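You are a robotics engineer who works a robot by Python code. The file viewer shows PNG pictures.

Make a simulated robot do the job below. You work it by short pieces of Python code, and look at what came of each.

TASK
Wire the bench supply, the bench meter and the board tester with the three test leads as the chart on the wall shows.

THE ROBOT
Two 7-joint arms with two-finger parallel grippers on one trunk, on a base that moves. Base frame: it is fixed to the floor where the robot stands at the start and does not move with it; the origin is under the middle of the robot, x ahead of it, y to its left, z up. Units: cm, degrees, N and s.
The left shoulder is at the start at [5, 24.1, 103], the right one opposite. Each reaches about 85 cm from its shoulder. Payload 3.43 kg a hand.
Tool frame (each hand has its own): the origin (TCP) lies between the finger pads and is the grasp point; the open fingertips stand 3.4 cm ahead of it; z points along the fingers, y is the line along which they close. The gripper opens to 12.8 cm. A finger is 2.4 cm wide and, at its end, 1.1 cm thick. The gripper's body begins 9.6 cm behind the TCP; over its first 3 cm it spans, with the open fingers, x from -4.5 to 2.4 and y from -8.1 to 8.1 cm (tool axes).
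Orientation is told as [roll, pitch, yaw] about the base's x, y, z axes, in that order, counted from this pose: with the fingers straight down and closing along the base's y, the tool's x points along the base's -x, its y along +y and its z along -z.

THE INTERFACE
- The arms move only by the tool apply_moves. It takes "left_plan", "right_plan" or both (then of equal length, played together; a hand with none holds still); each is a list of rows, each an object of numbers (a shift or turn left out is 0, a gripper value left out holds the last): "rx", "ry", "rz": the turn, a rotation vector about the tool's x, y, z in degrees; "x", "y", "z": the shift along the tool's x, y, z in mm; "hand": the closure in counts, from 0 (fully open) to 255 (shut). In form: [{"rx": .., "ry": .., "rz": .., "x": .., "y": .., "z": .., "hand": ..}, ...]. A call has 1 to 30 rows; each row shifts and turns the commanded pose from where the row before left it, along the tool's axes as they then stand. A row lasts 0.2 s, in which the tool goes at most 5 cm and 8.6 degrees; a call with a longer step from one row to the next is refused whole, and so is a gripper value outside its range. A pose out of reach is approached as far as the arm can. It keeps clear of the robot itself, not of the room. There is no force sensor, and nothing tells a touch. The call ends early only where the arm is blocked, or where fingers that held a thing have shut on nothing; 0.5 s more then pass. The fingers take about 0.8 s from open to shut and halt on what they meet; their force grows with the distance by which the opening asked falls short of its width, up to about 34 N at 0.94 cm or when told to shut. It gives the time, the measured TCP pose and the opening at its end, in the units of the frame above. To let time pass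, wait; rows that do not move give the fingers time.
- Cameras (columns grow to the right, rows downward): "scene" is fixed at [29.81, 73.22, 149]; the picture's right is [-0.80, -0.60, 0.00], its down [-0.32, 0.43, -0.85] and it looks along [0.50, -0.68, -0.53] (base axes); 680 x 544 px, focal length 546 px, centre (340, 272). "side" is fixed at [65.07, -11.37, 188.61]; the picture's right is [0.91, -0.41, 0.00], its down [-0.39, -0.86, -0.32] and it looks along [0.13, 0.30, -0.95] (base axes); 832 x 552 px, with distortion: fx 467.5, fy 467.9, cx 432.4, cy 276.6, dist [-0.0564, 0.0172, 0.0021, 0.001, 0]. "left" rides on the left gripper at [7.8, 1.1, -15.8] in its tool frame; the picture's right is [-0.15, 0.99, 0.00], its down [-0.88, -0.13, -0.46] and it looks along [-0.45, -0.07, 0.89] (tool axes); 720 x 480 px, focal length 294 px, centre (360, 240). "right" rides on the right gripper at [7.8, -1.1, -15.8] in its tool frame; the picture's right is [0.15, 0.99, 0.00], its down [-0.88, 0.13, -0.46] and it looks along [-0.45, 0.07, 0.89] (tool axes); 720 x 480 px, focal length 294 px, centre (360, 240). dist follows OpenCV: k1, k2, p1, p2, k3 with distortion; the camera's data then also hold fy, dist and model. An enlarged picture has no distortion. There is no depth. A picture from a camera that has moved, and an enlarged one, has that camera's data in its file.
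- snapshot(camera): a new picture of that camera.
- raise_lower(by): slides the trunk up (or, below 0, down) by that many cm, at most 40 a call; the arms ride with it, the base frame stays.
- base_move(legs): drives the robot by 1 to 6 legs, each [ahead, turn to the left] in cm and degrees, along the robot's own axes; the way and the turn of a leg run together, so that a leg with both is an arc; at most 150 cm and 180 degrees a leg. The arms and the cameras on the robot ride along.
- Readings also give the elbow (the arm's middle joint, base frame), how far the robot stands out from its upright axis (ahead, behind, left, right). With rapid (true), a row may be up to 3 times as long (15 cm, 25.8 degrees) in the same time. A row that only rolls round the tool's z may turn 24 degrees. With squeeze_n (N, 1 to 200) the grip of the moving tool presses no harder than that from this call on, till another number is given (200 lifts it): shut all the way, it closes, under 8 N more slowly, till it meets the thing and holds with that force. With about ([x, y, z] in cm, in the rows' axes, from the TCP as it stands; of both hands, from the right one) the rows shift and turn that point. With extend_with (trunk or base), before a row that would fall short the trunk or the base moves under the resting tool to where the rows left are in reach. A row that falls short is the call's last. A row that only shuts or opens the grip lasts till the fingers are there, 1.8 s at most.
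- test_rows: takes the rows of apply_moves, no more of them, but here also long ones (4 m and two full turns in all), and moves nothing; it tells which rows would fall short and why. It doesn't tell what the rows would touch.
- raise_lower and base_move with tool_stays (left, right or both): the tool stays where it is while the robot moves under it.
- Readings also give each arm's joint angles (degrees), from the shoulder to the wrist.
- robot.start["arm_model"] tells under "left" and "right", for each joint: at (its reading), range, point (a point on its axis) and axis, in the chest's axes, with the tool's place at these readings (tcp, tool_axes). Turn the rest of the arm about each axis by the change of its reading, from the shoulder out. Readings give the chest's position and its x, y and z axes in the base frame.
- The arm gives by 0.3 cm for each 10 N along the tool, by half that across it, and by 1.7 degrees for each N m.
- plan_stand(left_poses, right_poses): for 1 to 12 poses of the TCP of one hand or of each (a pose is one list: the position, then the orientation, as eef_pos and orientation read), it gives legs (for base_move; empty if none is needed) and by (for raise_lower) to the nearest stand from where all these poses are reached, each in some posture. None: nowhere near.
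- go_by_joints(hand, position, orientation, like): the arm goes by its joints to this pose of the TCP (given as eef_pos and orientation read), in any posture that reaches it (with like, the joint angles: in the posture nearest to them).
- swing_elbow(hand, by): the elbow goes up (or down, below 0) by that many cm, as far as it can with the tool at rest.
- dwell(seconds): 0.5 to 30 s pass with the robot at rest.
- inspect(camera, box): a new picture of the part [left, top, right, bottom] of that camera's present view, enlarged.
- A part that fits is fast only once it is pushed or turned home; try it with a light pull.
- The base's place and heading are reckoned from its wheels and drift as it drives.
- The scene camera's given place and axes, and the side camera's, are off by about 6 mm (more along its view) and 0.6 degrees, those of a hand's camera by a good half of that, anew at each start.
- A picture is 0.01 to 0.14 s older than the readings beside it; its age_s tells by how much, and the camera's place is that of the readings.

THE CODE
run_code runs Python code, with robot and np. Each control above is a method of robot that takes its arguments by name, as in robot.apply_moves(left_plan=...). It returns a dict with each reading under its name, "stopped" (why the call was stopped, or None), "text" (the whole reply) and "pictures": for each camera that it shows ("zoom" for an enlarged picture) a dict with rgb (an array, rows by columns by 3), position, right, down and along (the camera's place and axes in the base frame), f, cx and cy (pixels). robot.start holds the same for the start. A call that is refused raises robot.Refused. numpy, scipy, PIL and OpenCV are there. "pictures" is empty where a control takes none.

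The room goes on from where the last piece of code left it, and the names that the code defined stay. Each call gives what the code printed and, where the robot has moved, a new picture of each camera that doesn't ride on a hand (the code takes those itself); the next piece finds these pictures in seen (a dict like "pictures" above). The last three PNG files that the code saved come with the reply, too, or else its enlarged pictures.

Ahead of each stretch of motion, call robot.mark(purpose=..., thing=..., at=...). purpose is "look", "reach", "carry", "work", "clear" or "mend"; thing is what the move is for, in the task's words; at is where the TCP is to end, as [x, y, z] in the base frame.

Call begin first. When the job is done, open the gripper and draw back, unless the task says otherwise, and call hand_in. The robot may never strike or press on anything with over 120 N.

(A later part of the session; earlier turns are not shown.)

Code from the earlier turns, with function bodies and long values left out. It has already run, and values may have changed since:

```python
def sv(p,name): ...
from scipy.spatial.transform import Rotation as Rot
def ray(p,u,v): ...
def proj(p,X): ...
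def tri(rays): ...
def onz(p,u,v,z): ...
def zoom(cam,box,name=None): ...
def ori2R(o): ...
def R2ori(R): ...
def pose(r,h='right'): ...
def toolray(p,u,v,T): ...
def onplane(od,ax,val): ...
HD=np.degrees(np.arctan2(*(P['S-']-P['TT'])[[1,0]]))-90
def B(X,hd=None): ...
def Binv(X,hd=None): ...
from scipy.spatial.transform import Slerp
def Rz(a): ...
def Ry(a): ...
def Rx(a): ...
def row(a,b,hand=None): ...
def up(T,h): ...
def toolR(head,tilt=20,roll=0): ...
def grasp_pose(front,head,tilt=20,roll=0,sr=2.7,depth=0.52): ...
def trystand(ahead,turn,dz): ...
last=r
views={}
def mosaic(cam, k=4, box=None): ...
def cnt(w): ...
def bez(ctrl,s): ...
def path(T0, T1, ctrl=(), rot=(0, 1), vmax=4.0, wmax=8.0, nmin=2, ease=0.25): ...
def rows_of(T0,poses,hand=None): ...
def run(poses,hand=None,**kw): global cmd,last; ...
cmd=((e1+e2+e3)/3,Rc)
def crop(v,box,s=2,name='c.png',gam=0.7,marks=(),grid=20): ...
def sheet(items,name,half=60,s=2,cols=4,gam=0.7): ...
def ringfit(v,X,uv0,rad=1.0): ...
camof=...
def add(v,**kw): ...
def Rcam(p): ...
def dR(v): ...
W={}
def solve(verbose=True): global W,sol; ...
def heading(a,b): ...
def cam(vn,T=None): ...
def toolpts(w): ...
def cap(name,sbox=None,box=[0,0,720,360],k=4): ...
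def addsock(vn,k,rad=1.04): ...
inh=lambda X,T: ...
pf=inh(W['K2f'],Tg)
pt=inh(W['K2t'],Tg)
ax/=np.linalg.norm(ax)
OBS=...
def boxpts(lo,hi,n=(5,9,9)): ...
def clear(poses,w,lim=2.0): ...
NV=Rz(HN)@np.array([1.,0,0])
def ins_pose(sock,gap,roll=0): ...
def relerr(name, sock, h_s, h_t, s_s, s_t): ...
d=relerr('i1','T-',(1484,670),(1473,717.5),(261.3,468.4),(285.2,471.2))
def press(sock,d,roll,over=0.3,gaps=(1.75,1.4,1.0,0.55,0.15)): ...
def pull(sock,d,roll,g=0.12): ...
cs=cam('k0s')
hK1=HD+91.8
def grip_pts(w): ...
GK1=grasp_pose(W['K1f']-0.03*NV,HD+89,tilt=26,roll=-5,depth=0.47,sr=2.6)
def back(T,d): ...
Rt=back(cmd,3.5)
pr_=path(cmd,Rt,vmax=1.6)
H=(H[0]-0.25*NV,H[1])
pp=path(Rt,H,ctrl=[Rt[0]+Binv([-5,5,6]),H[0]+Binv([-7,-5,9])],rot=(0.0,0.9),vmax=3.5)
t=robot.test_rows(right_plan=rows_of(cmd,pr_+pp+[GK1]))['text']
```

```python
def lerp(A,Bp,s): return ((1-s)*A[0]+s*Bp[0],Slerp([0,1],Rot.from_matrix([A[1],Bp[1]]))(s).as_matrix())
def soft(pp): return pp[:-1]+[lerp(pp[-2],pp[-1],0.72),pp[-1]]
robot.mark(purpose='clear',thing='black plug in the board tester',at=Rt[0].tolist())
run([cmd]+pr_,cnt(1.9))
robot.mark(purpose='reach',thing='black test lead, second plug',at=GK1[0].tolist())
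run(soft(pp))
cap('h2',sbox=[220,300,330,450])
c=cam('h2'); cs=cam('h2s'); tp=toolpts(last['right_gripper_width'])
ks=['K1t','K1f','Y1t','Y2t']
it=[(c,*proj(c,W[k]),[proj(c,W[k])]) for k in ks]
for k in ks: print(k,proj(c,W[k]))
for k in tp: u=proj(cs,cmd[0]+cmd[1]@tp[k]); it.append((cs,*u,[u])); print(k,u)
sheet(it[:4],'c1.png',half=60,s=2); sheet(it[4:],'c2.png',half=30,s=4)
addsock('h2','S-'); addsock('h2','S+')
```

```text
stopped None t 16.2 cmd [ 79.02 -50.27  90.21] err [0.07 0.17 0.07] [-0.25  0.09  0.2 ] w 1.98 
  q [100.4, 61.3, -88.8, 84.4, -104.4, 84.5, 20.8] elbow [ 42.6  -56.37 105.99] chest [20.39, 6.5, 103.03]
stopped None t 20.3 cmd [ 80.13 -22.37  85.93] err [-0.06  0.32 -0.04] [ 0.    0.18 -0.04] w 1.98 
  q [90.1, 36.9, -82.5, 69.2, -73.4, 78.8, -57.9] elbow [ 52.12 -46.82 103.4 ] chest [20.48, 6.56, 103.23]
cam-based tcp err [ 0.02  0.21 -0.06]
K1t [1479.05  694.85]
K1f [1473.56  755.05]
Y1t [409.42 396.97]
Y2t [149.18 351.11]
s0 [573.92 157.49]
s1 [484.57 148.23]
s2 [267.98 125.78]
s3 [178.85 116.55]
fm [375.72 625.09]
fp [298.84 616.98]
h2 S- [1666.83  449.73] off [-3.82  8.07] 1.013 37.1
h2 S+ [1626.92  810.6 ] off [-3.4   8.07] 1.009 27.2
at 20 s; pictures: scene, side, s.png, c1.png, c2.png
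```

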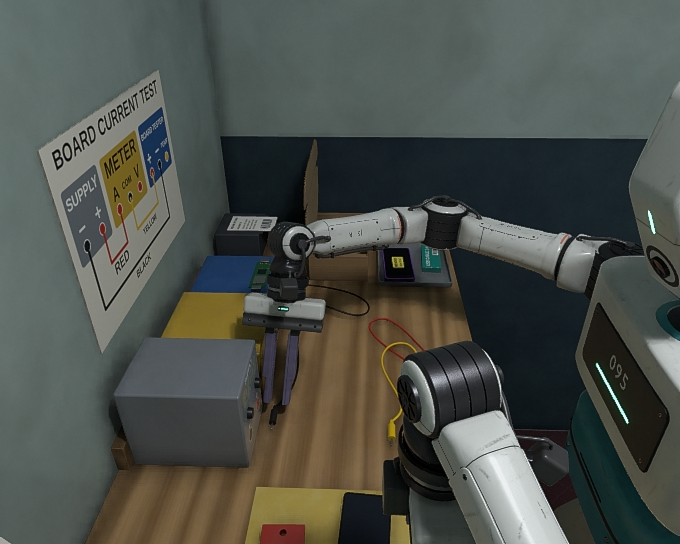

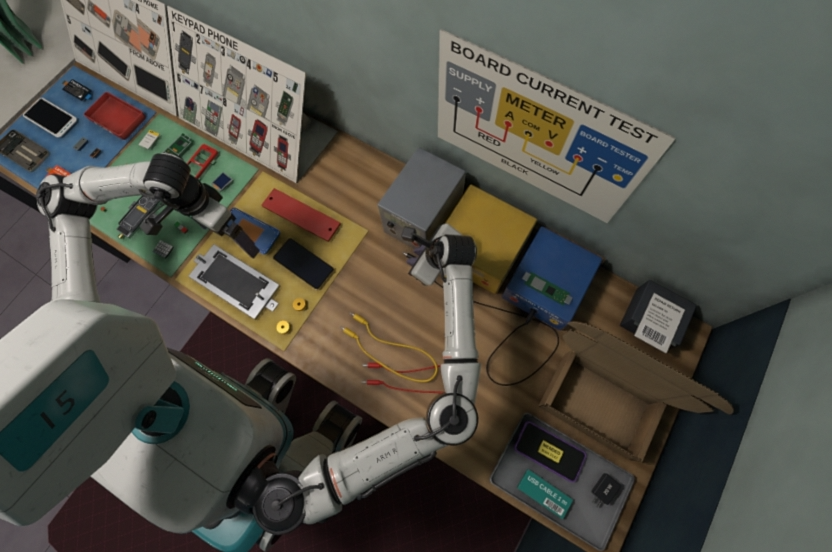

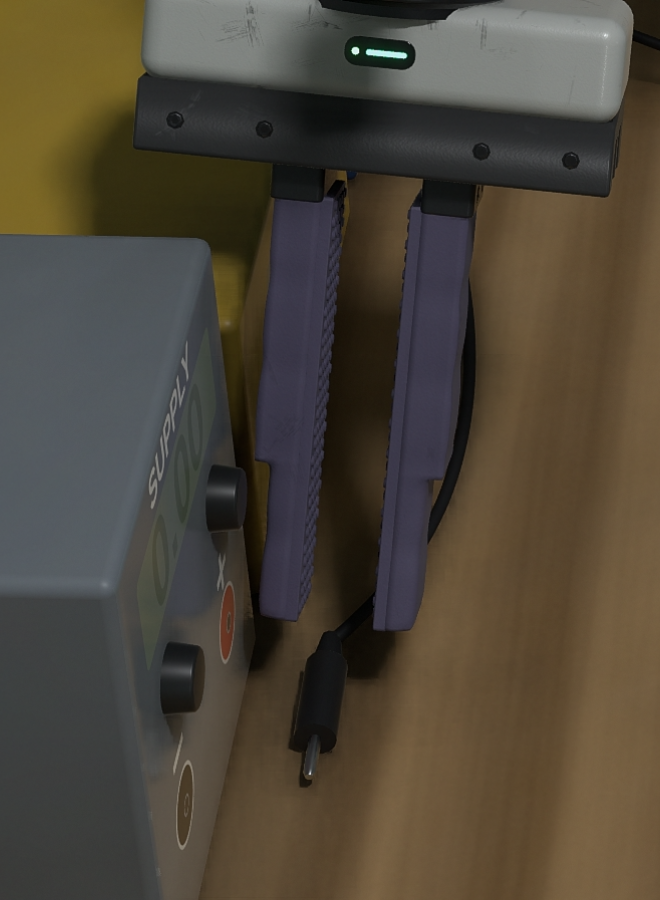

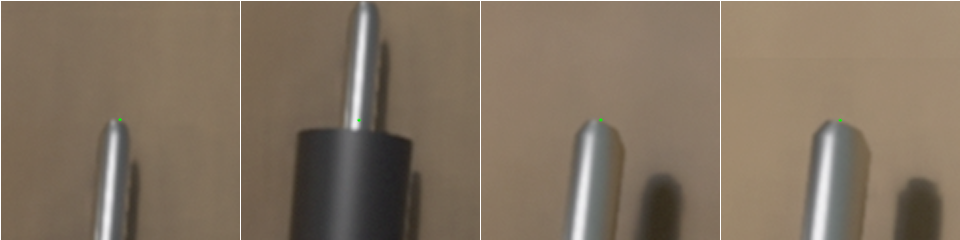

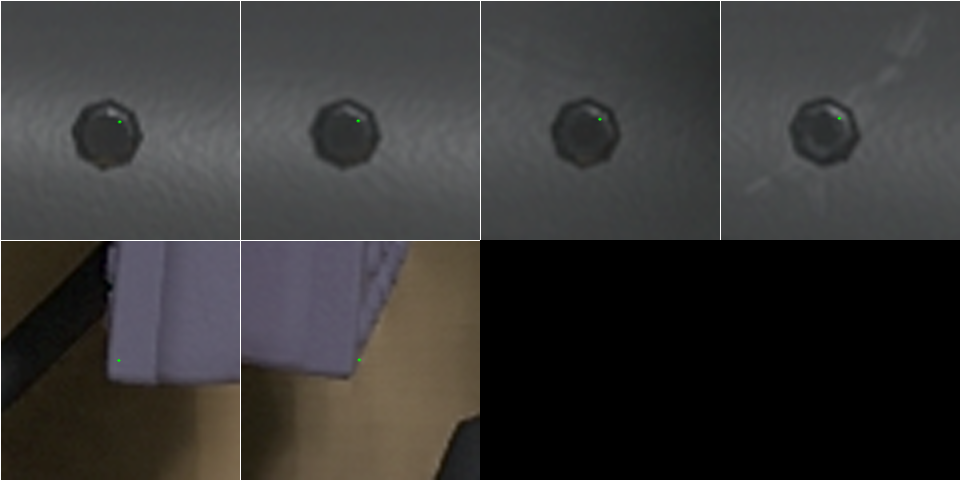

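```python
add('h2',K1t=(1476.3,703),K1f=(1471.3,762.7),Y1t=(408.5,408),Y2t=(150,363))
add('h2s',s0=(570.7,160.6),s1=(481.4,151.3),s2=(264.4,129.2),s3=(175.2,120),fm=(373,630.2),fp=(296.6,621.5))
add('i1',**{'@Kt':(1473,717.5),'@Kf':(1463.5,785.8)}); add('i1s',**{'@Kt':(285.2,471.2),'@Kf':(319.6,471.6),'T-':(261.3,468.4)})
add('g1',**{'@Kt':(1474,718),'@Kf':(1464.7,785.8)}); add('g1s',**{'@Kt':(393.4,594.3),'@Kf':(397.1,559)})
for k in ['h2','h1','i1']: views[k]['loose']=1.5
solve()
def dev(name,pnt=(0,0,3.4)):
    a=sol['rest'][name]; b=views[name]['cmd']; return (a[0]+a[1]@np.array(pnt))-(b[0]+b[1]@np.array(pnt))
d=dev('h2'); print('dev',B(d))
GK1=grasp_pose(W['K1f']-0.06*NV-d,HD+89,tilt=26,roll=-5,depth=0.44,sr=2.6)
assert np.linalg.norm(d)<0.35
pp=soft(path(cmd,GK1,ctrl=[back(GK1,1.2)[0]],vmax=1.1))
run(pp+[pp[-1]],[cnt(1.9)]*len(pp)+[255])
cap('g2',sbox=[220,300,330,450]); crop(views['g2'],[1260,620,1700,960],2,'c1.png');
```

```text
cost 24.696924913226837 192
scene [-0.29  0.89  0.6   0.34 -0.3   0.64] side [ 0.15  0.61 -0.37  0.06  0.01 -0.03] mount [ 0.47 -0.38 -0.51 -0.15  0.14 -0.01] [  2.29   5.31   2.91 -10.45   1.12   0.07   3.41]
g1 [-0.02 -0.12  0.06] [0.01 0.15 0.01]
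h0 [ 0.03 -0.03  0.  ] [-0.03 -0.03 -0.08]
h1 [-0.05  0.    0.  ] [-0.04  0.06 -0.06]
h2 [ 0.03  0.12 -0.  ] [ 0.11  0.15 -0.07]
i1 [-0.03  0.   -0.05] [-0.09  0.03  0.18]
@Kf [1.55 0.   4.06]
@Kt [2.68 0.01 4.54]
K1f [ 80.94 -18.26  80.52]
K1t [ 80.92 -17.05  80.5 ]
K2f [ 77.04 -18.4   80.52]
K2r [ 77.14 -21.16  80.51]
K2t [ 77.   -17.18  80.5 ]
MA [ 83.31 -27.44  83.89]
MCOM [ 83.33 -33.01  83.89]
MV [ 83.35 -38.6   83.89]
R1f [ 53.31 -25.02  80.5 ]
R1t [ 52.68 -23.98  80.52]
R2f [ 50.01 -26.97  80.51]
R2t [ 49.4  -25.94  80.51]
S+ [ 83.27 -19.25  83.88]
S- [ 83.24 -12.88  83.89]
T+ [ 83.38 -46.27  83.88]
T- [ 83.4  -51.45  83.88]
TT [ 83.42 -56.63  83.89]
Y1f [ 61.36 -15.78  80.52]
Y1t [ 61.38 -14.6   80.5 ]
Y2f [ 57.4  -15.72  80.51]
Y2t [ 57.41 -14.55  80.5 ]
matF [81.58 -6.27 80.23]
matN [45.79 -6.33 79.88]
dev [0.02 0.13 0.  ]
stopped None t 22.0 cmd [ 80.53 -21.39  83.65] err [-0.03  0.08  0.13] [ 0.    0.18 -0.04] w 1.08 
  q [88.0, 35.5, -83.0, 68.3, -74.4, 76.5, -58.3] elbow [ 52.52 -46.42 102.71] chest [20.48, 6.57, 103.23]
cam-based tcp err [ 0.08  0.11 -0.17]
at 22 s; pictures: scene, side, r.png, s.png, c1.png
```

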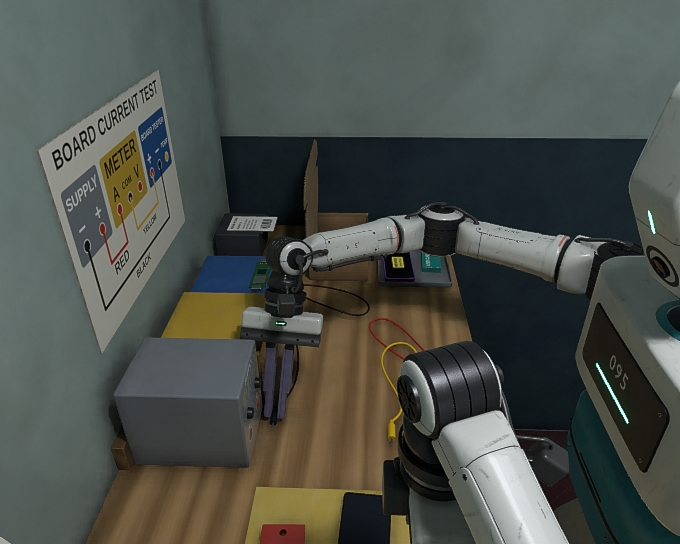

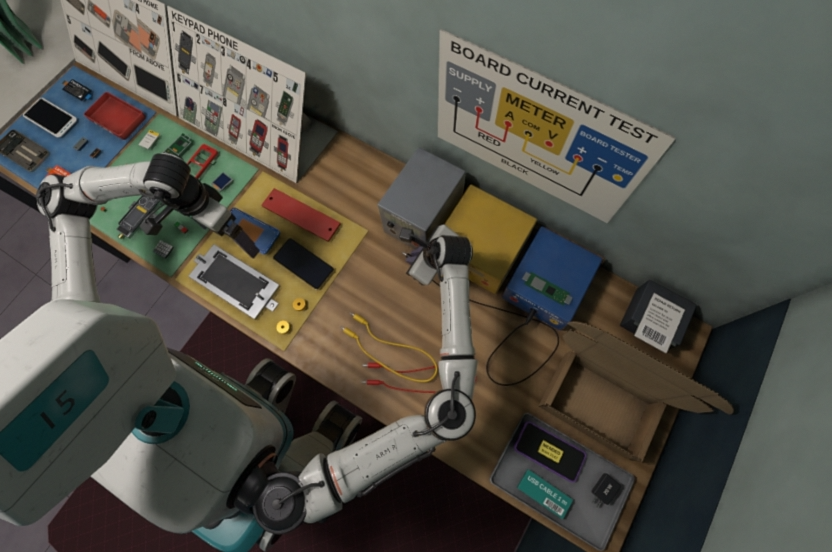

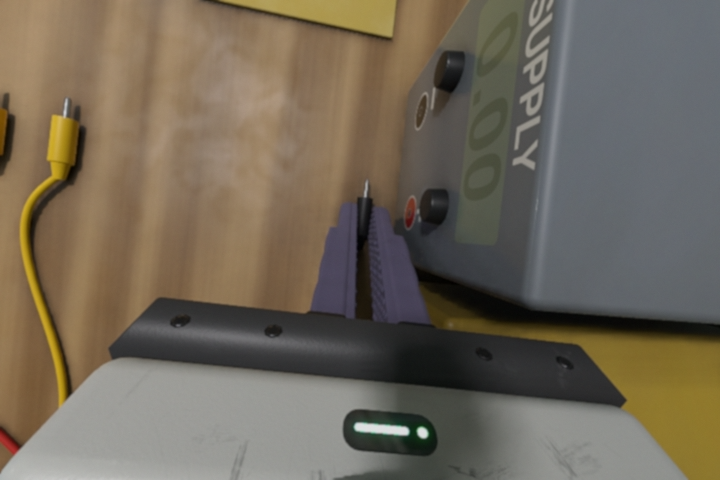

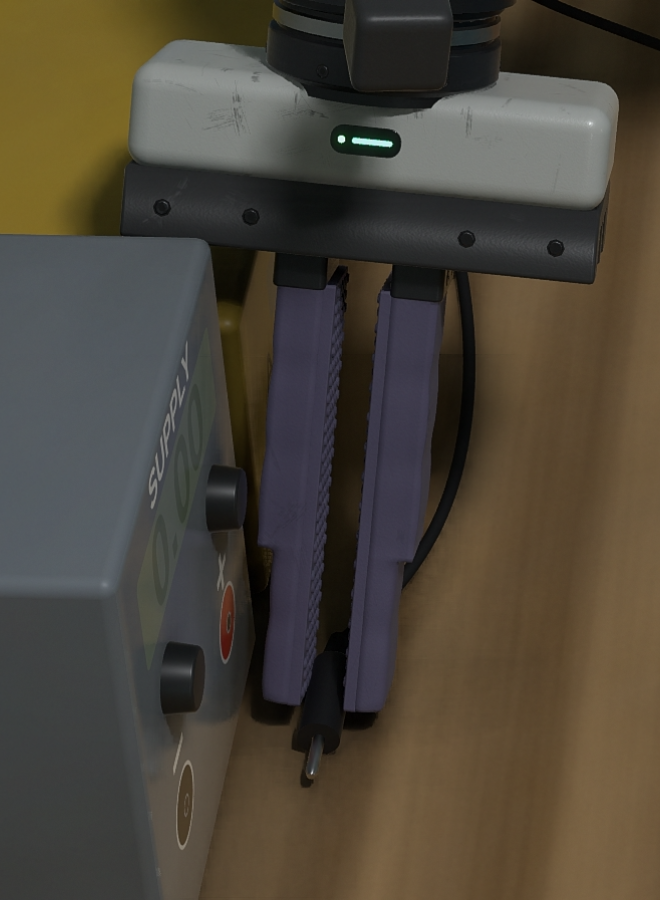

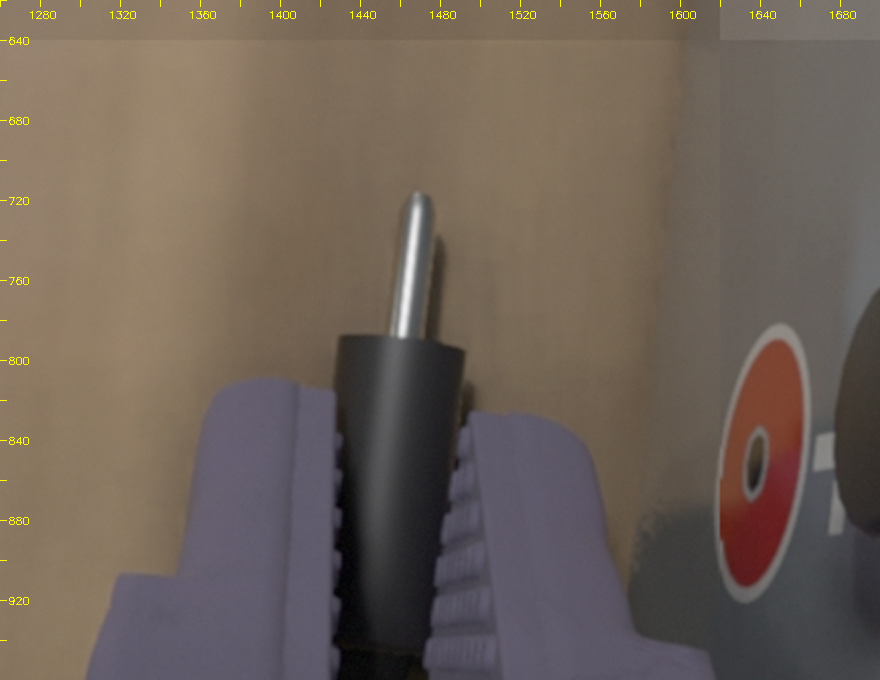

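```python
ZP=80.51
def inhand(name,uvt,uvf,d=np.zeros(3)):
    global pf,pt,ax
    T=views[name]['cmd']; T=(T[0]+d,T[1]); c=cam(name,T)
    pt=inh(onz(c,*uvt,ZP),T); pf=inh(onz(c,*uvf,ZP),T); ax=(pt-pf)/np.linalg.norm(pt-pf)
    print('pf',pf,'pt',pt,'len',np.linalg.norm(pt-pf),'tilt',np.degrees(np.arctan2(ax[2],ax[0])),'yaw',np.degrees(ax[1]))
inhand('g2',(1468.5,724.5),(1461.2,791.2),np.array([0,0,0.03]))
ax[1]*=0.5; ax/=np.linalg.norm(ax)
I=ins_pose('S-',2.1,0)
pp=soft(path(cmd,I,ctrl=[cmd[0]+Binv([-3,-1.5,5]),I[0]+Binv([-6,-1,1.5])],rot=(0.05,0.95),vmax=3.0))
pp=[lerp(cmd,pp[0],0.4)]+pp
print(len(pp)); clear(pp,1.1); clear([ins_pose('S-',-0.2,0)],2.6); print(robot.test_rows(right_plan=rows_of(cmd,pp+[ins_pose('S-',-0.3,0)]))['text'])
for T in pp: print(B(T[0]+T[1]@pt),R2ori(T[1]))
```

```text
pf [ 1.39 -0.03  4.21] pt [ 2.49 -0.06  4.75] len 1.2200700752479048 tilt 25.890688179187315 yaw -1.2491420994837885
18
clear {('tip', 'supply'): (0.94, 0), ('tip', 'meter'): (1.75, 0), ('tip', 'table'): (0.29, 0), ('fing', 'supply'): (0.88, 0), ('fing', 'knobR'): (1.4, 2), ('fing', 'meter'): (1.07, 0), ('body', 'supply'): (1.26, 0), ('body', 'meter'): (1.7, 0), ('tip', 'knobR'): (1.82, 2)}
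clear {('tip', 'supply'): (0.36, 0), ('tip', 'knobL'): (0.89, 0), ('fing', 'knobL'): (1.23, 0)}
every row is in reach
[ 80.65 -17.14  80.76] [  5.56  25.89 -54.09]
[ 80.37 -17.23  81.18] [  5.56  25.89 -54.09]
[ 79.67 -17.17  82.25] [  5.45  25.99 -56.43]
[ 79.28 -16.86  83.02] [  5.17  26.21 -61.83]
[ 79.08 -16.46  83.59] [  4.78  26.45 -68.8 ]
[ 79.   -16.05  84.02] [  4.32  26.66 -76.55]
[ 79.   -15.69  84.32] [  3.82  26.82 -84.33]
[ 79.04 -15.37  84.54] [  3.31  26.91 -92.11]
[ 79.1  -15.09  84.69] [  2.79  26.95 -99.89]
[ 79.18 -14.84  84.79] [   2.26   26.92 -107.68]
[ 79.28 -14.61  84.84] [   1.75   26.82 -115.46]
[ 79.41 -14.38  84.84] [   1.25   26.67 -123.23]
[ 79.61 -14.14  84.77] [   0.79   26.45 -130.99]
[ 79.93 -13.86  84.64] [   0.4    26.21 -137.95]
[ 80.48 -13.53  84.43] [   0.12   26.   -143.36]
[ 81.57 -13.07  84.09] [  -0.     25.89 -145.91]
[ 82.14 -12.93  83.94] [  -0.     25.89 -145.91]
[ 82.36 -12.87  83.89] [  -0.     25.89 -145.91]
at 22 s; pictures: scene, side
```

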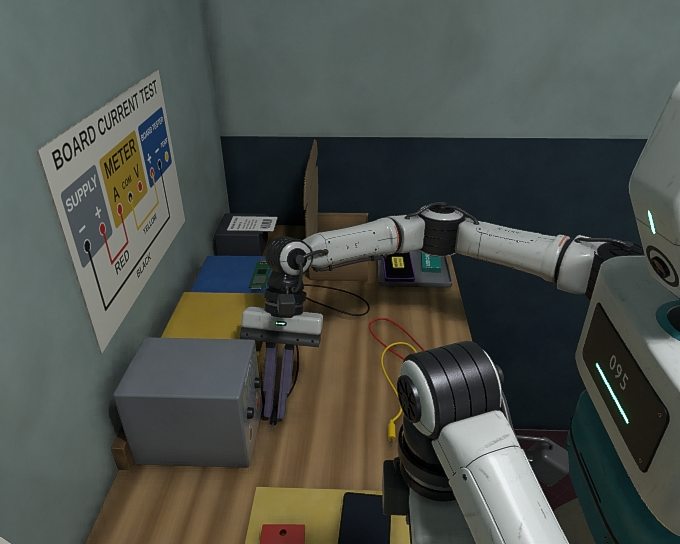

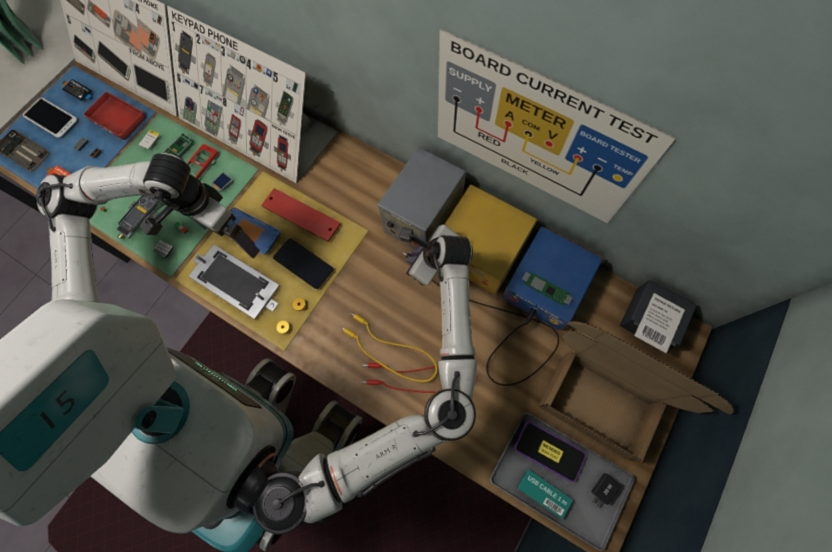

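```python
ROLL=-9
I=ins_pose('S-',2.1,ROLL)
pp=soft(path(cmd,I,ctrl=[cmd[0]+Binv([-3,-1.5,5]),I[0]+Binv([-6,-1,1.5])],rot=(0.05,0.95),vmax=3.0))
pp=[lerp(cmd,pp[0],0.4)]+pp
clear(pp,1.1); t=robot.test_rows(right_plan=rows_of(cmd,pp+[ins_pose('S-',-0.5,ROLL)]))['text']; print(t); assert 'every row' in t
robot.mark(purpose='carry',thing='black test lead to the supply minus socket',at=ins_pose('S-',0,ROLL)[0].tolist())
run(pp)
def look_ins(name,sock):
    u=proj(dict(position=sol['scene'][0],right=sol['scene'][1][:,0],down=sol['scene'][1][:,1],along=sol['scene'][1][:,2],f=546,cx=340,cy=272),W[sock])
    x,y=int(u[0]),int(u[1]); cap(name,sbox=[x-35,y-55,x+75,y+35],box=[0,0,720,280])
    cs=cam(name+'s'); c=cam(name)
    pts=[W[sock],cmd[0]+cmd[1]@pt,cmd[0]+cmd[1]@pf,cmd[0]+cmd[1]@(pf-3.75*ax)]
    ms=[proj(cs,X) for X in pts]; mh=[proj(c,X) for X in pts[:3]]; print('hand',mh,'\nscene',ms)
    crop(c,[1340,620,1620,880],3,'c1.png',marks=mh); crop(cs,[180,270,430,400],4,'c2.png',gam=0.55,marks=ms)
    return c,cs
c,cs=look_ins('i2','S-')
print(ringfit(c,W['S-'],proj(c,W['S-']),1.04),ringfit(cs,W['S-'],proj(cs,W['S-']),1.04))
```

```text
clear {('tip', 'supply'): (0.94, 0), ('tip', 'meter'): (1.75, 0), ('tip', 'table'): (0.29, 0), ('fing', 'supply'): (0.88, 0), ('fing', 'knobR'): (1.39, 2), ('fing', 'meter'): (1.07, 0), ('body', 'supply'): (1.26, 0), ('body', 'meter'): (1.7, 0), ('tip', 'knobR'): (1.81, 2)}
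every row is in reach
stopped None t 26.1 cmd [ 78.05 -12.4   87.03] err [-0.24  0.08  0.17] [ 0.22 -0.15  0.1 ] w 1.08 
  q [101.0, 16.1, -95.3, 86.8, -106.8, 87.9, 69.8] elbow [ 56.14 -36.59 108.47] chest [20.45, 6.56, 102.98]
cam-based tcp err [-0.24  0.23  0.06]
hand [array([1475.02,  676.48]), array([1468.5,  724.5]), array([1461.2,  791.2])] 
scene [array([215.07, 330.77]), array([249.02, 332.19]), array([296.34, 333.08]), array([441.86, 337.2 ])]
(array([1475.43,  678.48]), np.float64(1.0055041187316727), np.float64(29.122986758001893)) (array([215.18, 330.74]), np.float64(1.012823900973542), np.float64(19.892805643729186))
at 26 s; pictures: scene, side, s.png, c1.png, c2.png
```

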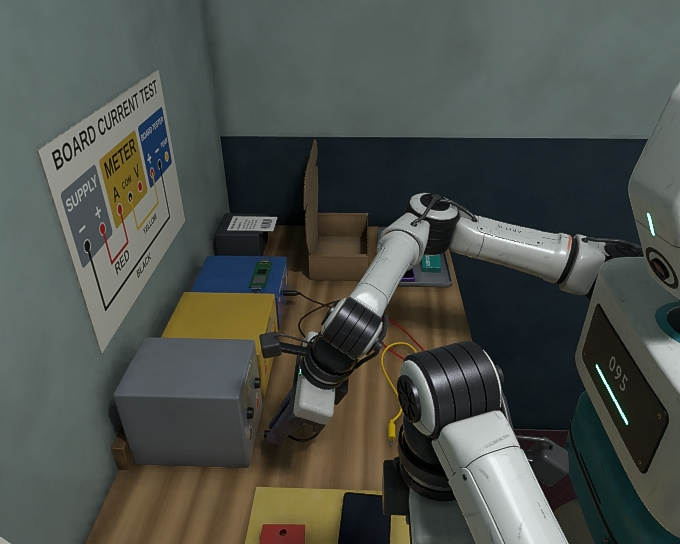

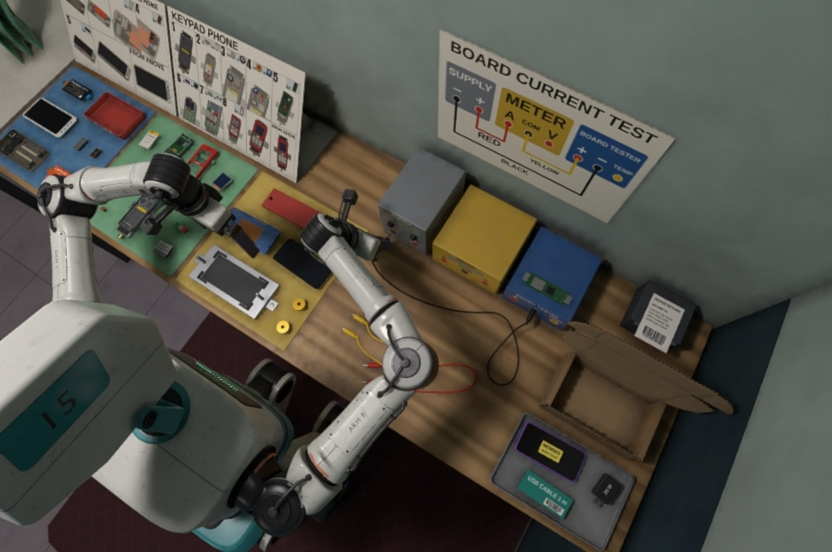

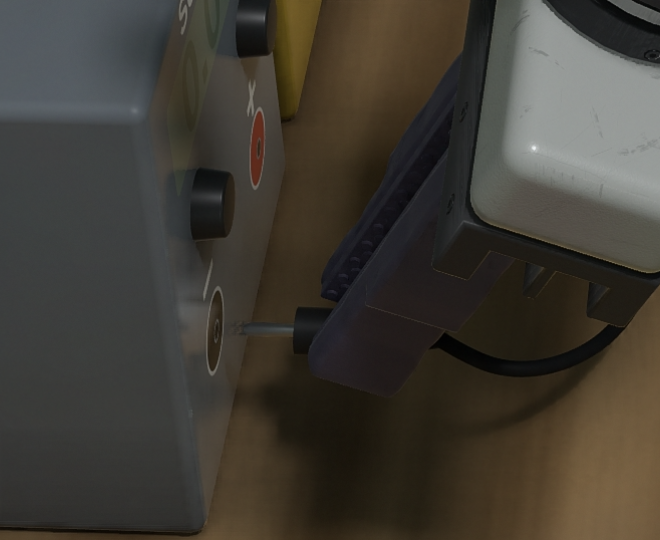

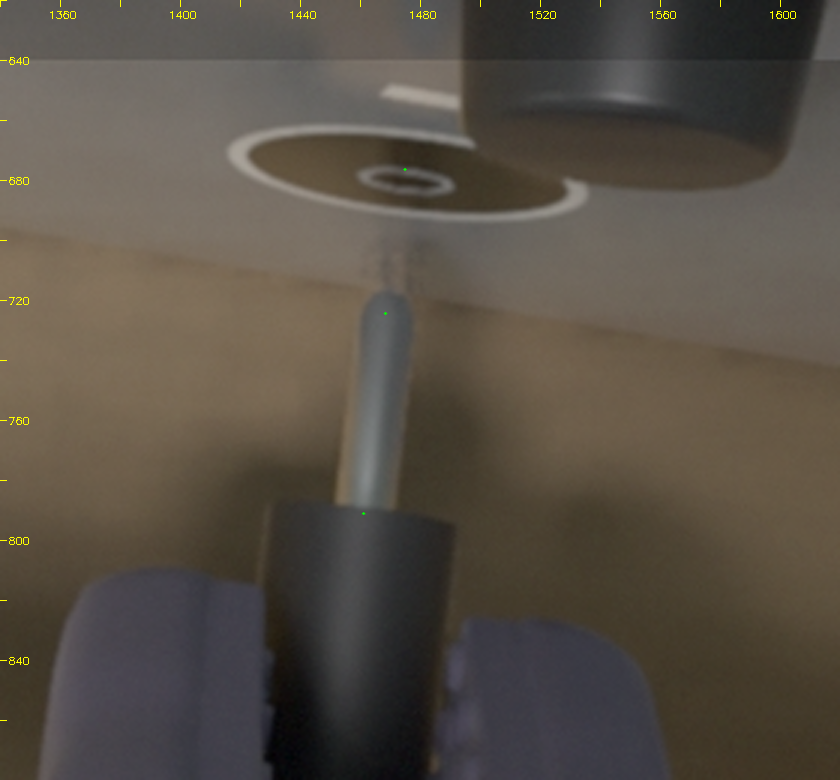

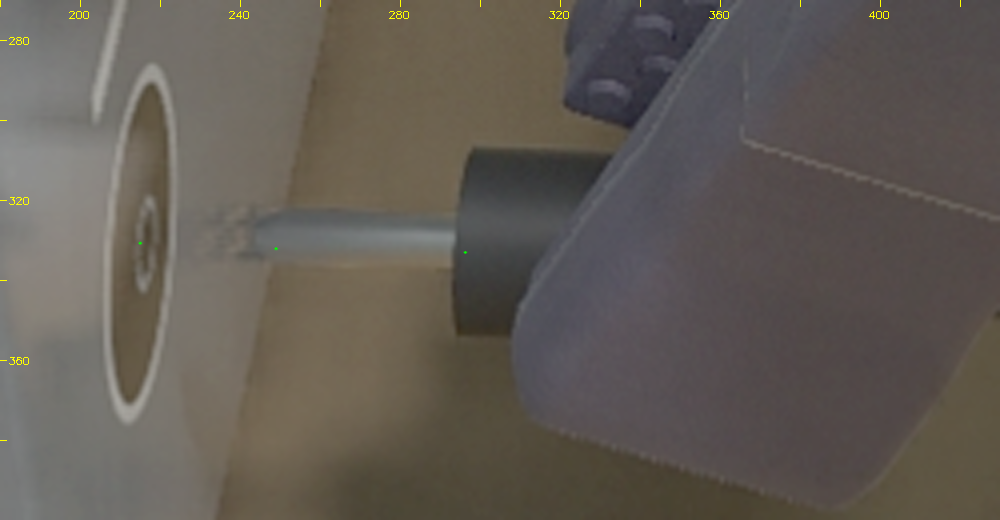

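```python
d=relerr('i2','S-',(1475.4,678.3),(1468.5,724.5),(215.2,330.7),(249,329))
robot.mark(purpose='work',thing='press the black plug into the supply minus socket',at=(ins_pose('S-',0,ROLL)[0]-d).tolist())
press('S-',d,ROLL,over=0.33)
c,cs=look_ins('p2','S-')
```

```text
hand offset [-0.02  0.05  0.18] res [ 0.   -0.01  0.01  0.  ]
stopped None t 27.9 cmd [ 80.5  -12.44  86.85] err [-0.42  0.19  0.27] [-0.08  0.38  0.24] w 1.08 
  q [100.2, 14.3, -95.3, 80.1, -106.5, 86.4, 65.1] elbow [ 55.94 -35.46 108.06] chest [20.37, 6.51, 102.89]
cam-based tcp err [-0.25  0.32  0.08]
hand [array([1458.44,  808.9 ]), array([1468.5,  724.5]), array([1461.2,  791.2])] 
scene [array([215.07, 330.77]), array([155.57, 332.67]), array([202.7 , 333.55]), array([347.65, 337.67])]
at 28 s; pictures: scene, side, s.png, c1.png, c2.png
```

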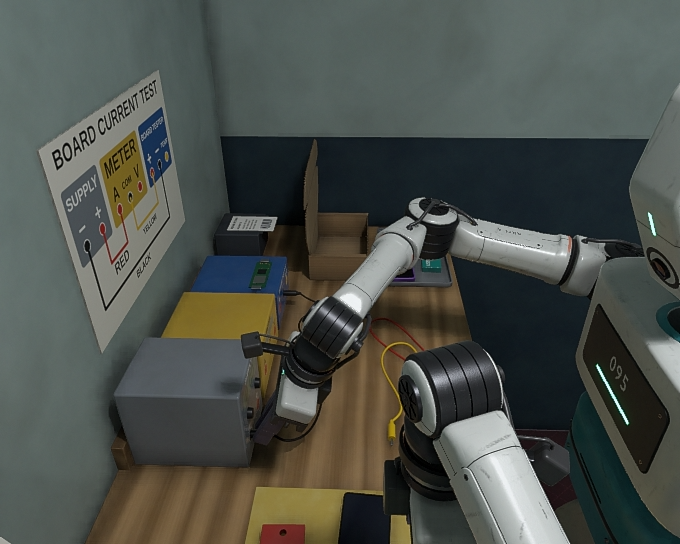

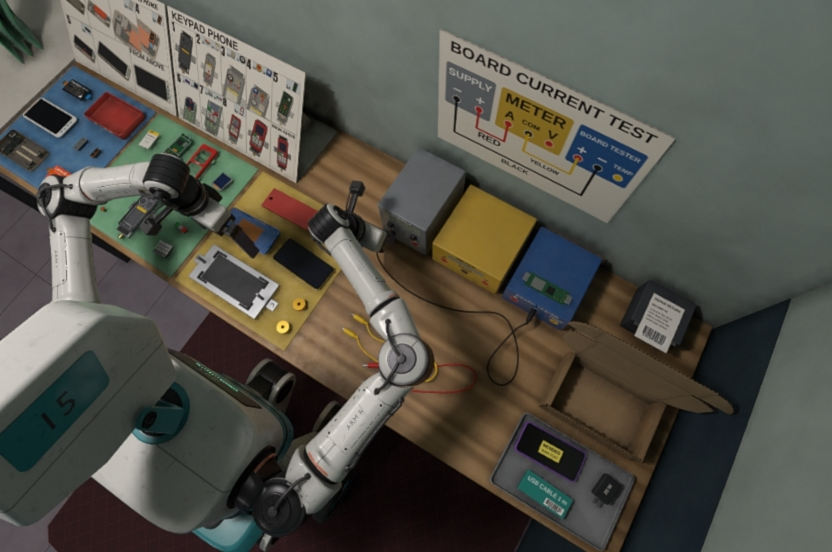

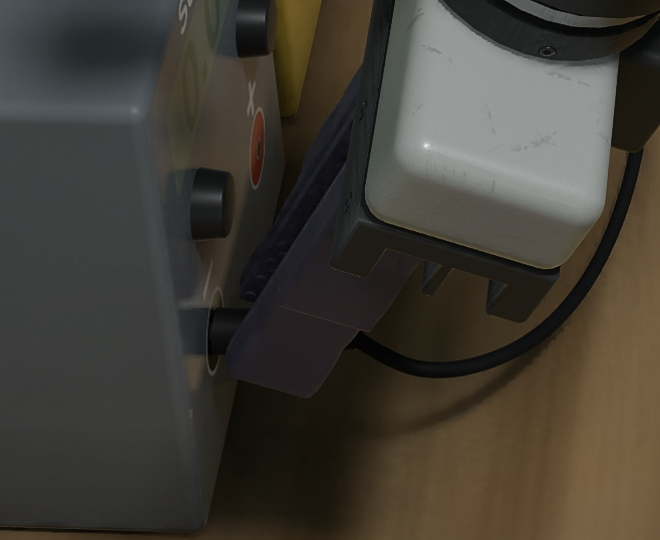

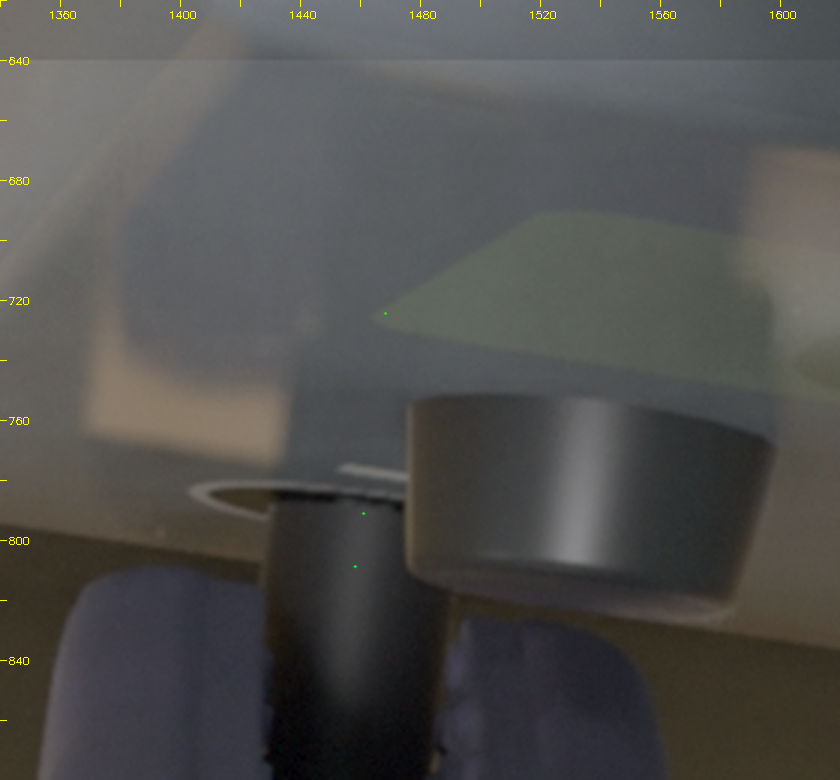

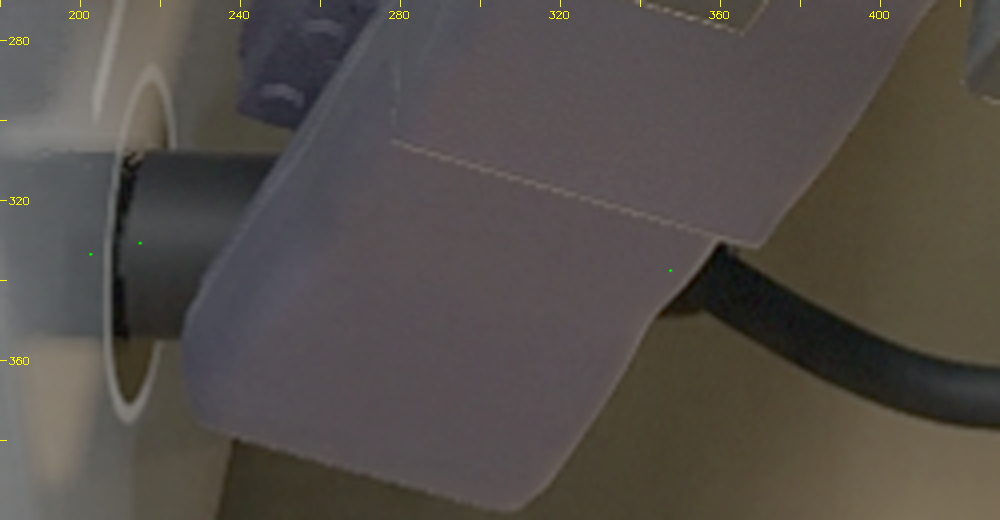

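```python
robot.mark(purpose='work',thing='light pull on the black plug',at=(ins_pose('S-',0.12,ROLL)[0]-d).tolist())
pull('S-',d,ROLL)
c,cs=look_ins('q2','S-')
```

```text
stopped None t 28.3 cmd [ 80.05 -12.45  86.85] err [0.02 0.19 0.23] [0.3  0.04 0.28] w 1.08 
  q [100.3, 14.6, -95.3, 81.2, -107.1, 86.3, 65.9] elbow [ 55.84 -35.81 108.05] chest [20.46, 6.54, 102.92]
cam-based tcp err [0.02 0.35 0.07]
hand [array([1461.42,  784.15]), array([1468.5,  724.5]), array([1461.2,  791.2])] 
scene [array([215.07, 330.77]), array([172.92, 333.16]), array([220.07, 334.05]), array([365.08, 338.16])]
at 28 s; pictures: scene, side, s.png, c1.png, c2.png
```

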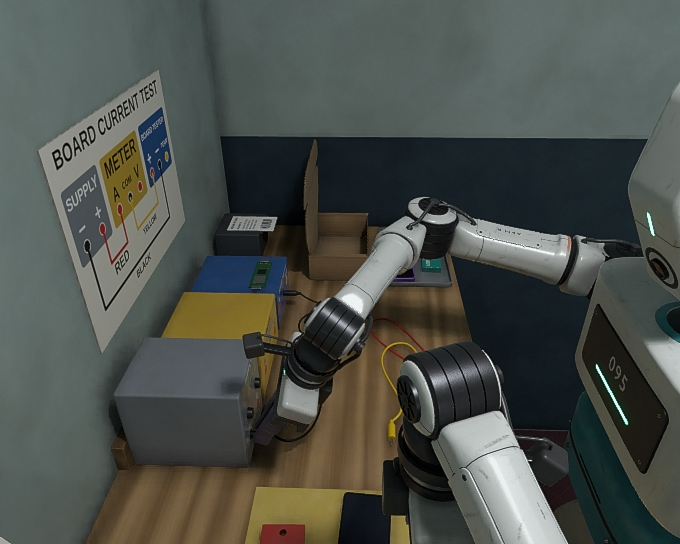

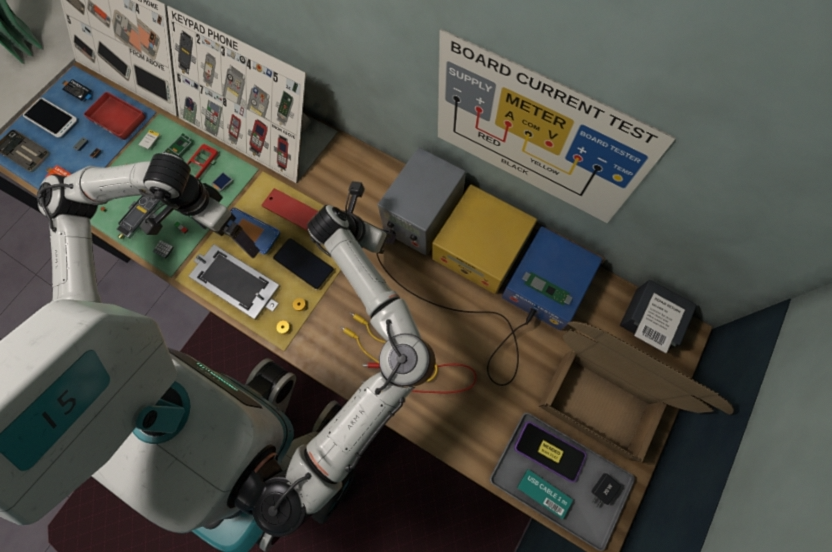

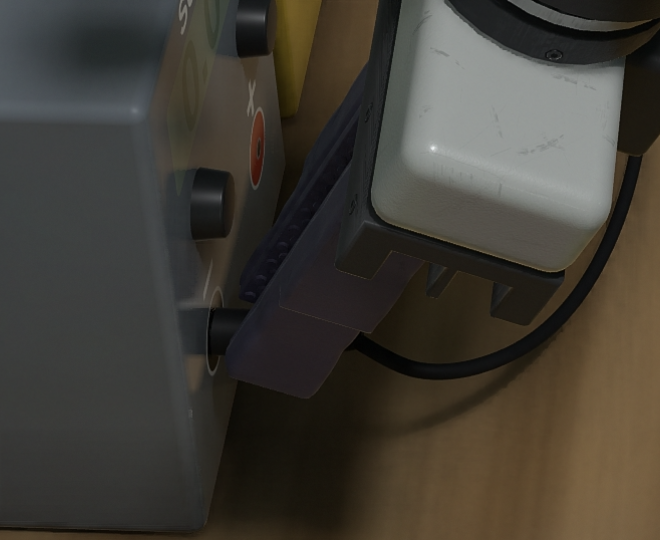

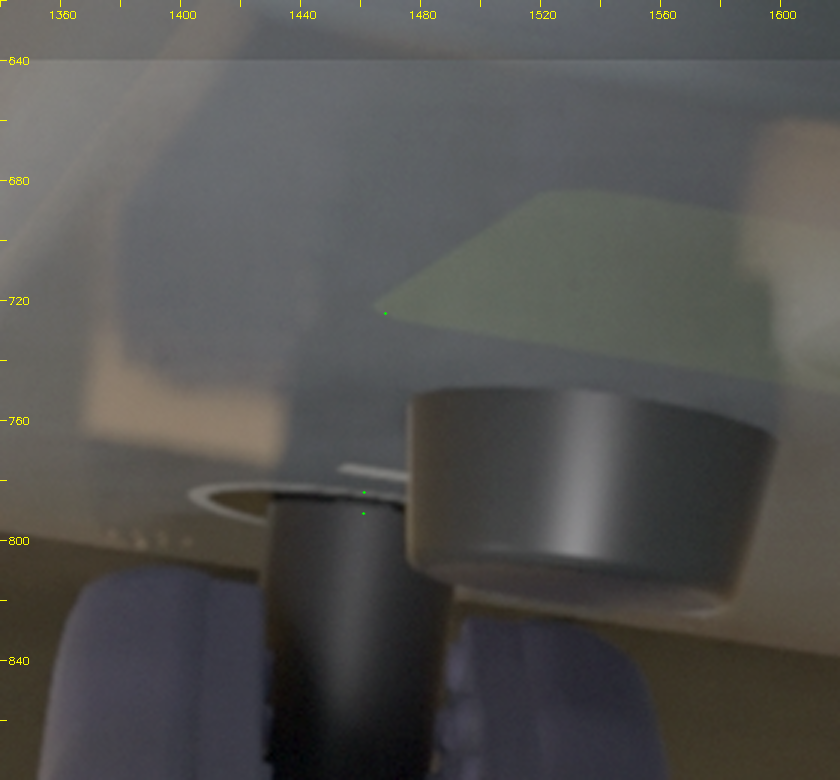

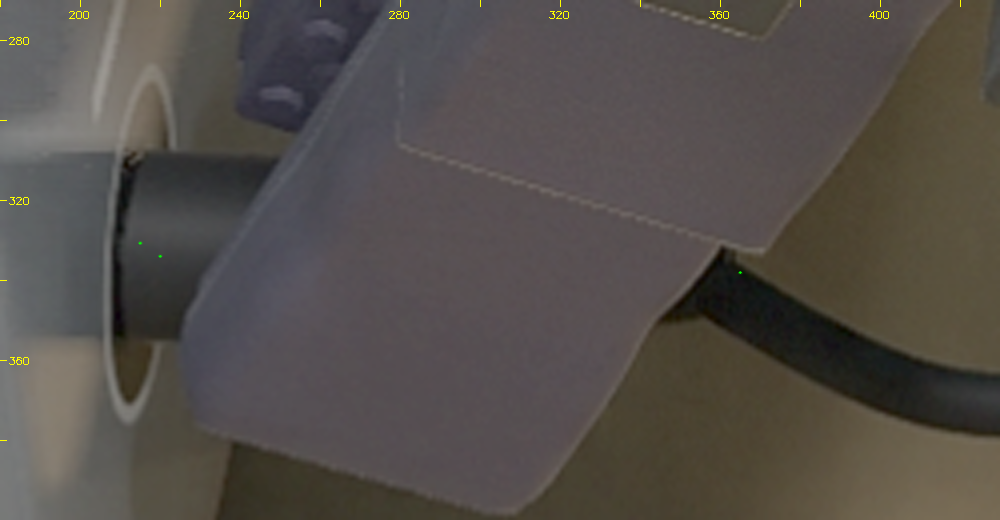

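```python
Rt=back(cmd,3.5); pr_=path(cmd,Rt,vmax=1.6)
GY1=grasp_pose(W['Y1f'],HD+89.5,tilt=22,roll=0,depth=0.5,sr=2.7)
pp=soft(path(Rt,GY1,ctrl=[Rt[0]+Binv([-6,-1,5]),GY1[0]+Binv([0,-1,11]),GY1[0]+Binv([0,-0.3,5])],rot=(0.0,0.8),vmax=3.0))
clear(pr_,2.6); clear(pp,2.6)
t=robot.test_rows(right_plan=rows_of(cmd,pr_+pp))['text']; print(len(pp),t)
for T in pp: print(B(T[0]+T[1]@np.array([-1.2,0,3.4])),R2ori(T[1]))
```

```text
clear {('tip', 'supply'): (1.12, 0), ('tip', 'knobL'): (1.07, 1), ('fing', 'knobL'): (1.94, 0)}
clear {('tip', 'knobL'): (1.9, 0), ('tip', 'table'): (0.1, 17)}
18 every row is in reach
[ 78.24 -12.64  86.94] [   9.97   25.61 -141.25]
[ 77.07 -12.93  87.69] [   9.87   25.42 -139.58]
[ 75.37 -13.45  88.49] [   9.57   24.95 -135.24]
[ 73.55 -14.08  89.08] [   9.05   24.28 -128.73]
[ 71.85 -14.72  89.41] [   8.35   23.57 -121.17]
[ 70.36 -15.29  89.53] [   7.56   22.95 -113.65]
[ 69.03 -15.82  89.5 ] [   6.68   22.43 -106.15]
[ 67.8  -16.31  89.35] [  5.75  22.02 -98.67]
[ 66.65 -16.76  89.07] [  4.77  21.73 -91.19]
[ 65.57 -17.19  88.68] [  3.76  21.56 -83.73]
[ 64.54 -17.59  88.14] [  2.73  21.51 -76.27]
[ 63.56 -17.96  87.39] [  1.7   21.59 -68.81]
[ 62.59 -18.31  86.26] [  0.7   21.78 -61.34]
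[ 61.7  -18.58  84.27] [  0.01  22.   -56.07]
[ 61.4  -18.6   82.31] [ -0.    22.   -56.03]
[ 61.34 -18.53  80.89] [ -0.    22.   -56.03]
[ 61.34 -18.49  80.26] [ -0.    22.   -56.03]
[ 61.34 -18.48  80.02] [ -0.    22.   -56.03]
at 28 s; pictures: scene, side
```

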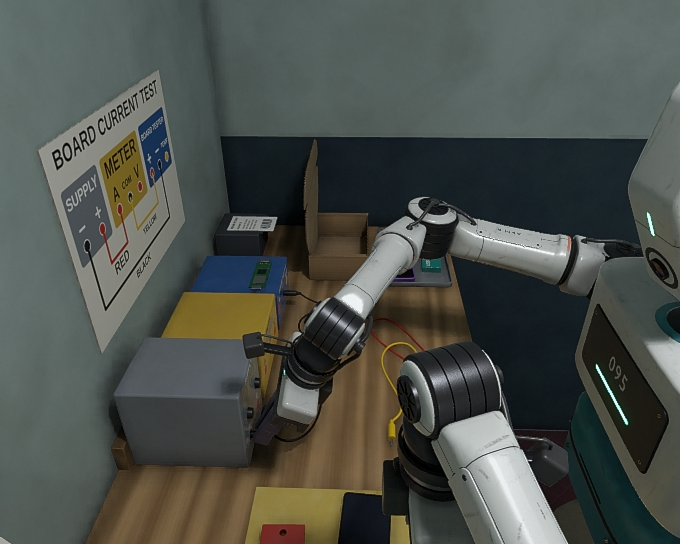

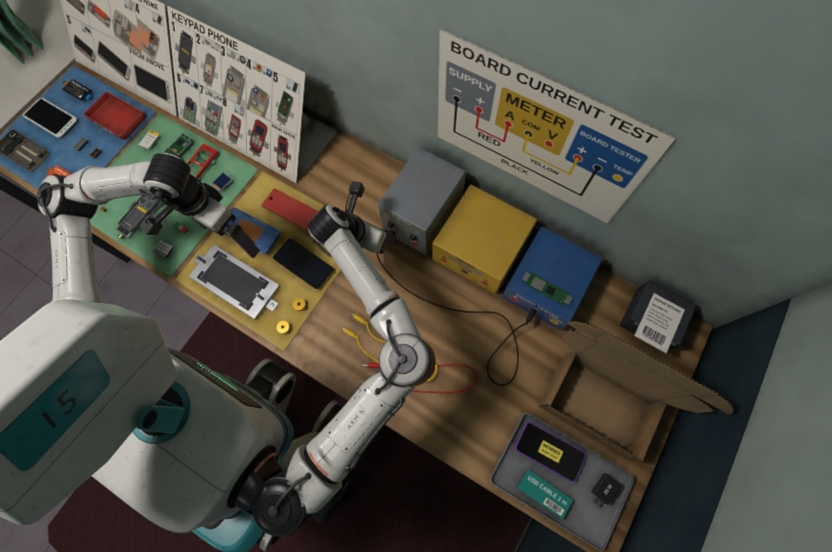

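```python
robot.mark(purpose='clear',thing='black plug in the supply',at=Rt[0].tolist())
run([cmd]+pr_,cnt(2.6))
robot.mark(purpose='reach',thing='yellow test lead, first plug',at=GY1[0].tolist())
run(pp)
def scenebox(X,l=45,t=90,r=55,b=30):
    u=proj(dict(position=sol['scene'][0],right=sol['scene'][1][:,0],down=sol['scene'][1][:,1],along=sol['scene'][1][:,2],f=546,cx=340,cy=272),X)
    x,y=int(u[0]),int(u[1]); return [x-l,y-t,x+r,y+b]
cap('h3',sbox=scenebox(W['Y1f'],55,100,55,20))
c=cam('h3'); cs=cam('h3s'); tp=toolpts(last['right_gripper_width'])
crop(c,[1200,620,1700,960],2,'c1.png',marks=[proj(c,W[k]) for k in ['Y1t','Y1f','Y2t','Y2f']])
crop(cs,[0,0,660,720],1.4,'c2.png',marks=[proj(cs,cmd[0]+cmd[1]@tp[k]) for k in tp]+[proj(cs,W[k]) for k in ['Y1t','Y1f']]);
```

```text
stopped None t 29.9 cmd [ 78.52 -11.94  89.96] err [ 0.07 -0.13  0.22] [ 0.02 -0.18 -0.09] w 2.65 
  q [103.3, 14.7, -93.5, 83.2, -104.8, 90.0, 66.9] elbow [ 55.34 -35.81 109.69] chest [20.44, 6.52, 102.93]
stopped None t 33.7 cmd [ 61.34 -18.64  83.62] err [-0.03  0.04  0.1 ] [ 0.02 -0.21 -0.15] w 2.65 
  q [87.9, 52.6, -82.3, 116.3, -79.4, 76.1, -25.7] elbow [ 46.59 -53.27 102.58] chest [20.45, 6.52, 102.95]
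cam-based tcp err [-0.02  0.   -0.18]
at 34 s; pictures: scene, side, s.png, c1.png, c2.png
```

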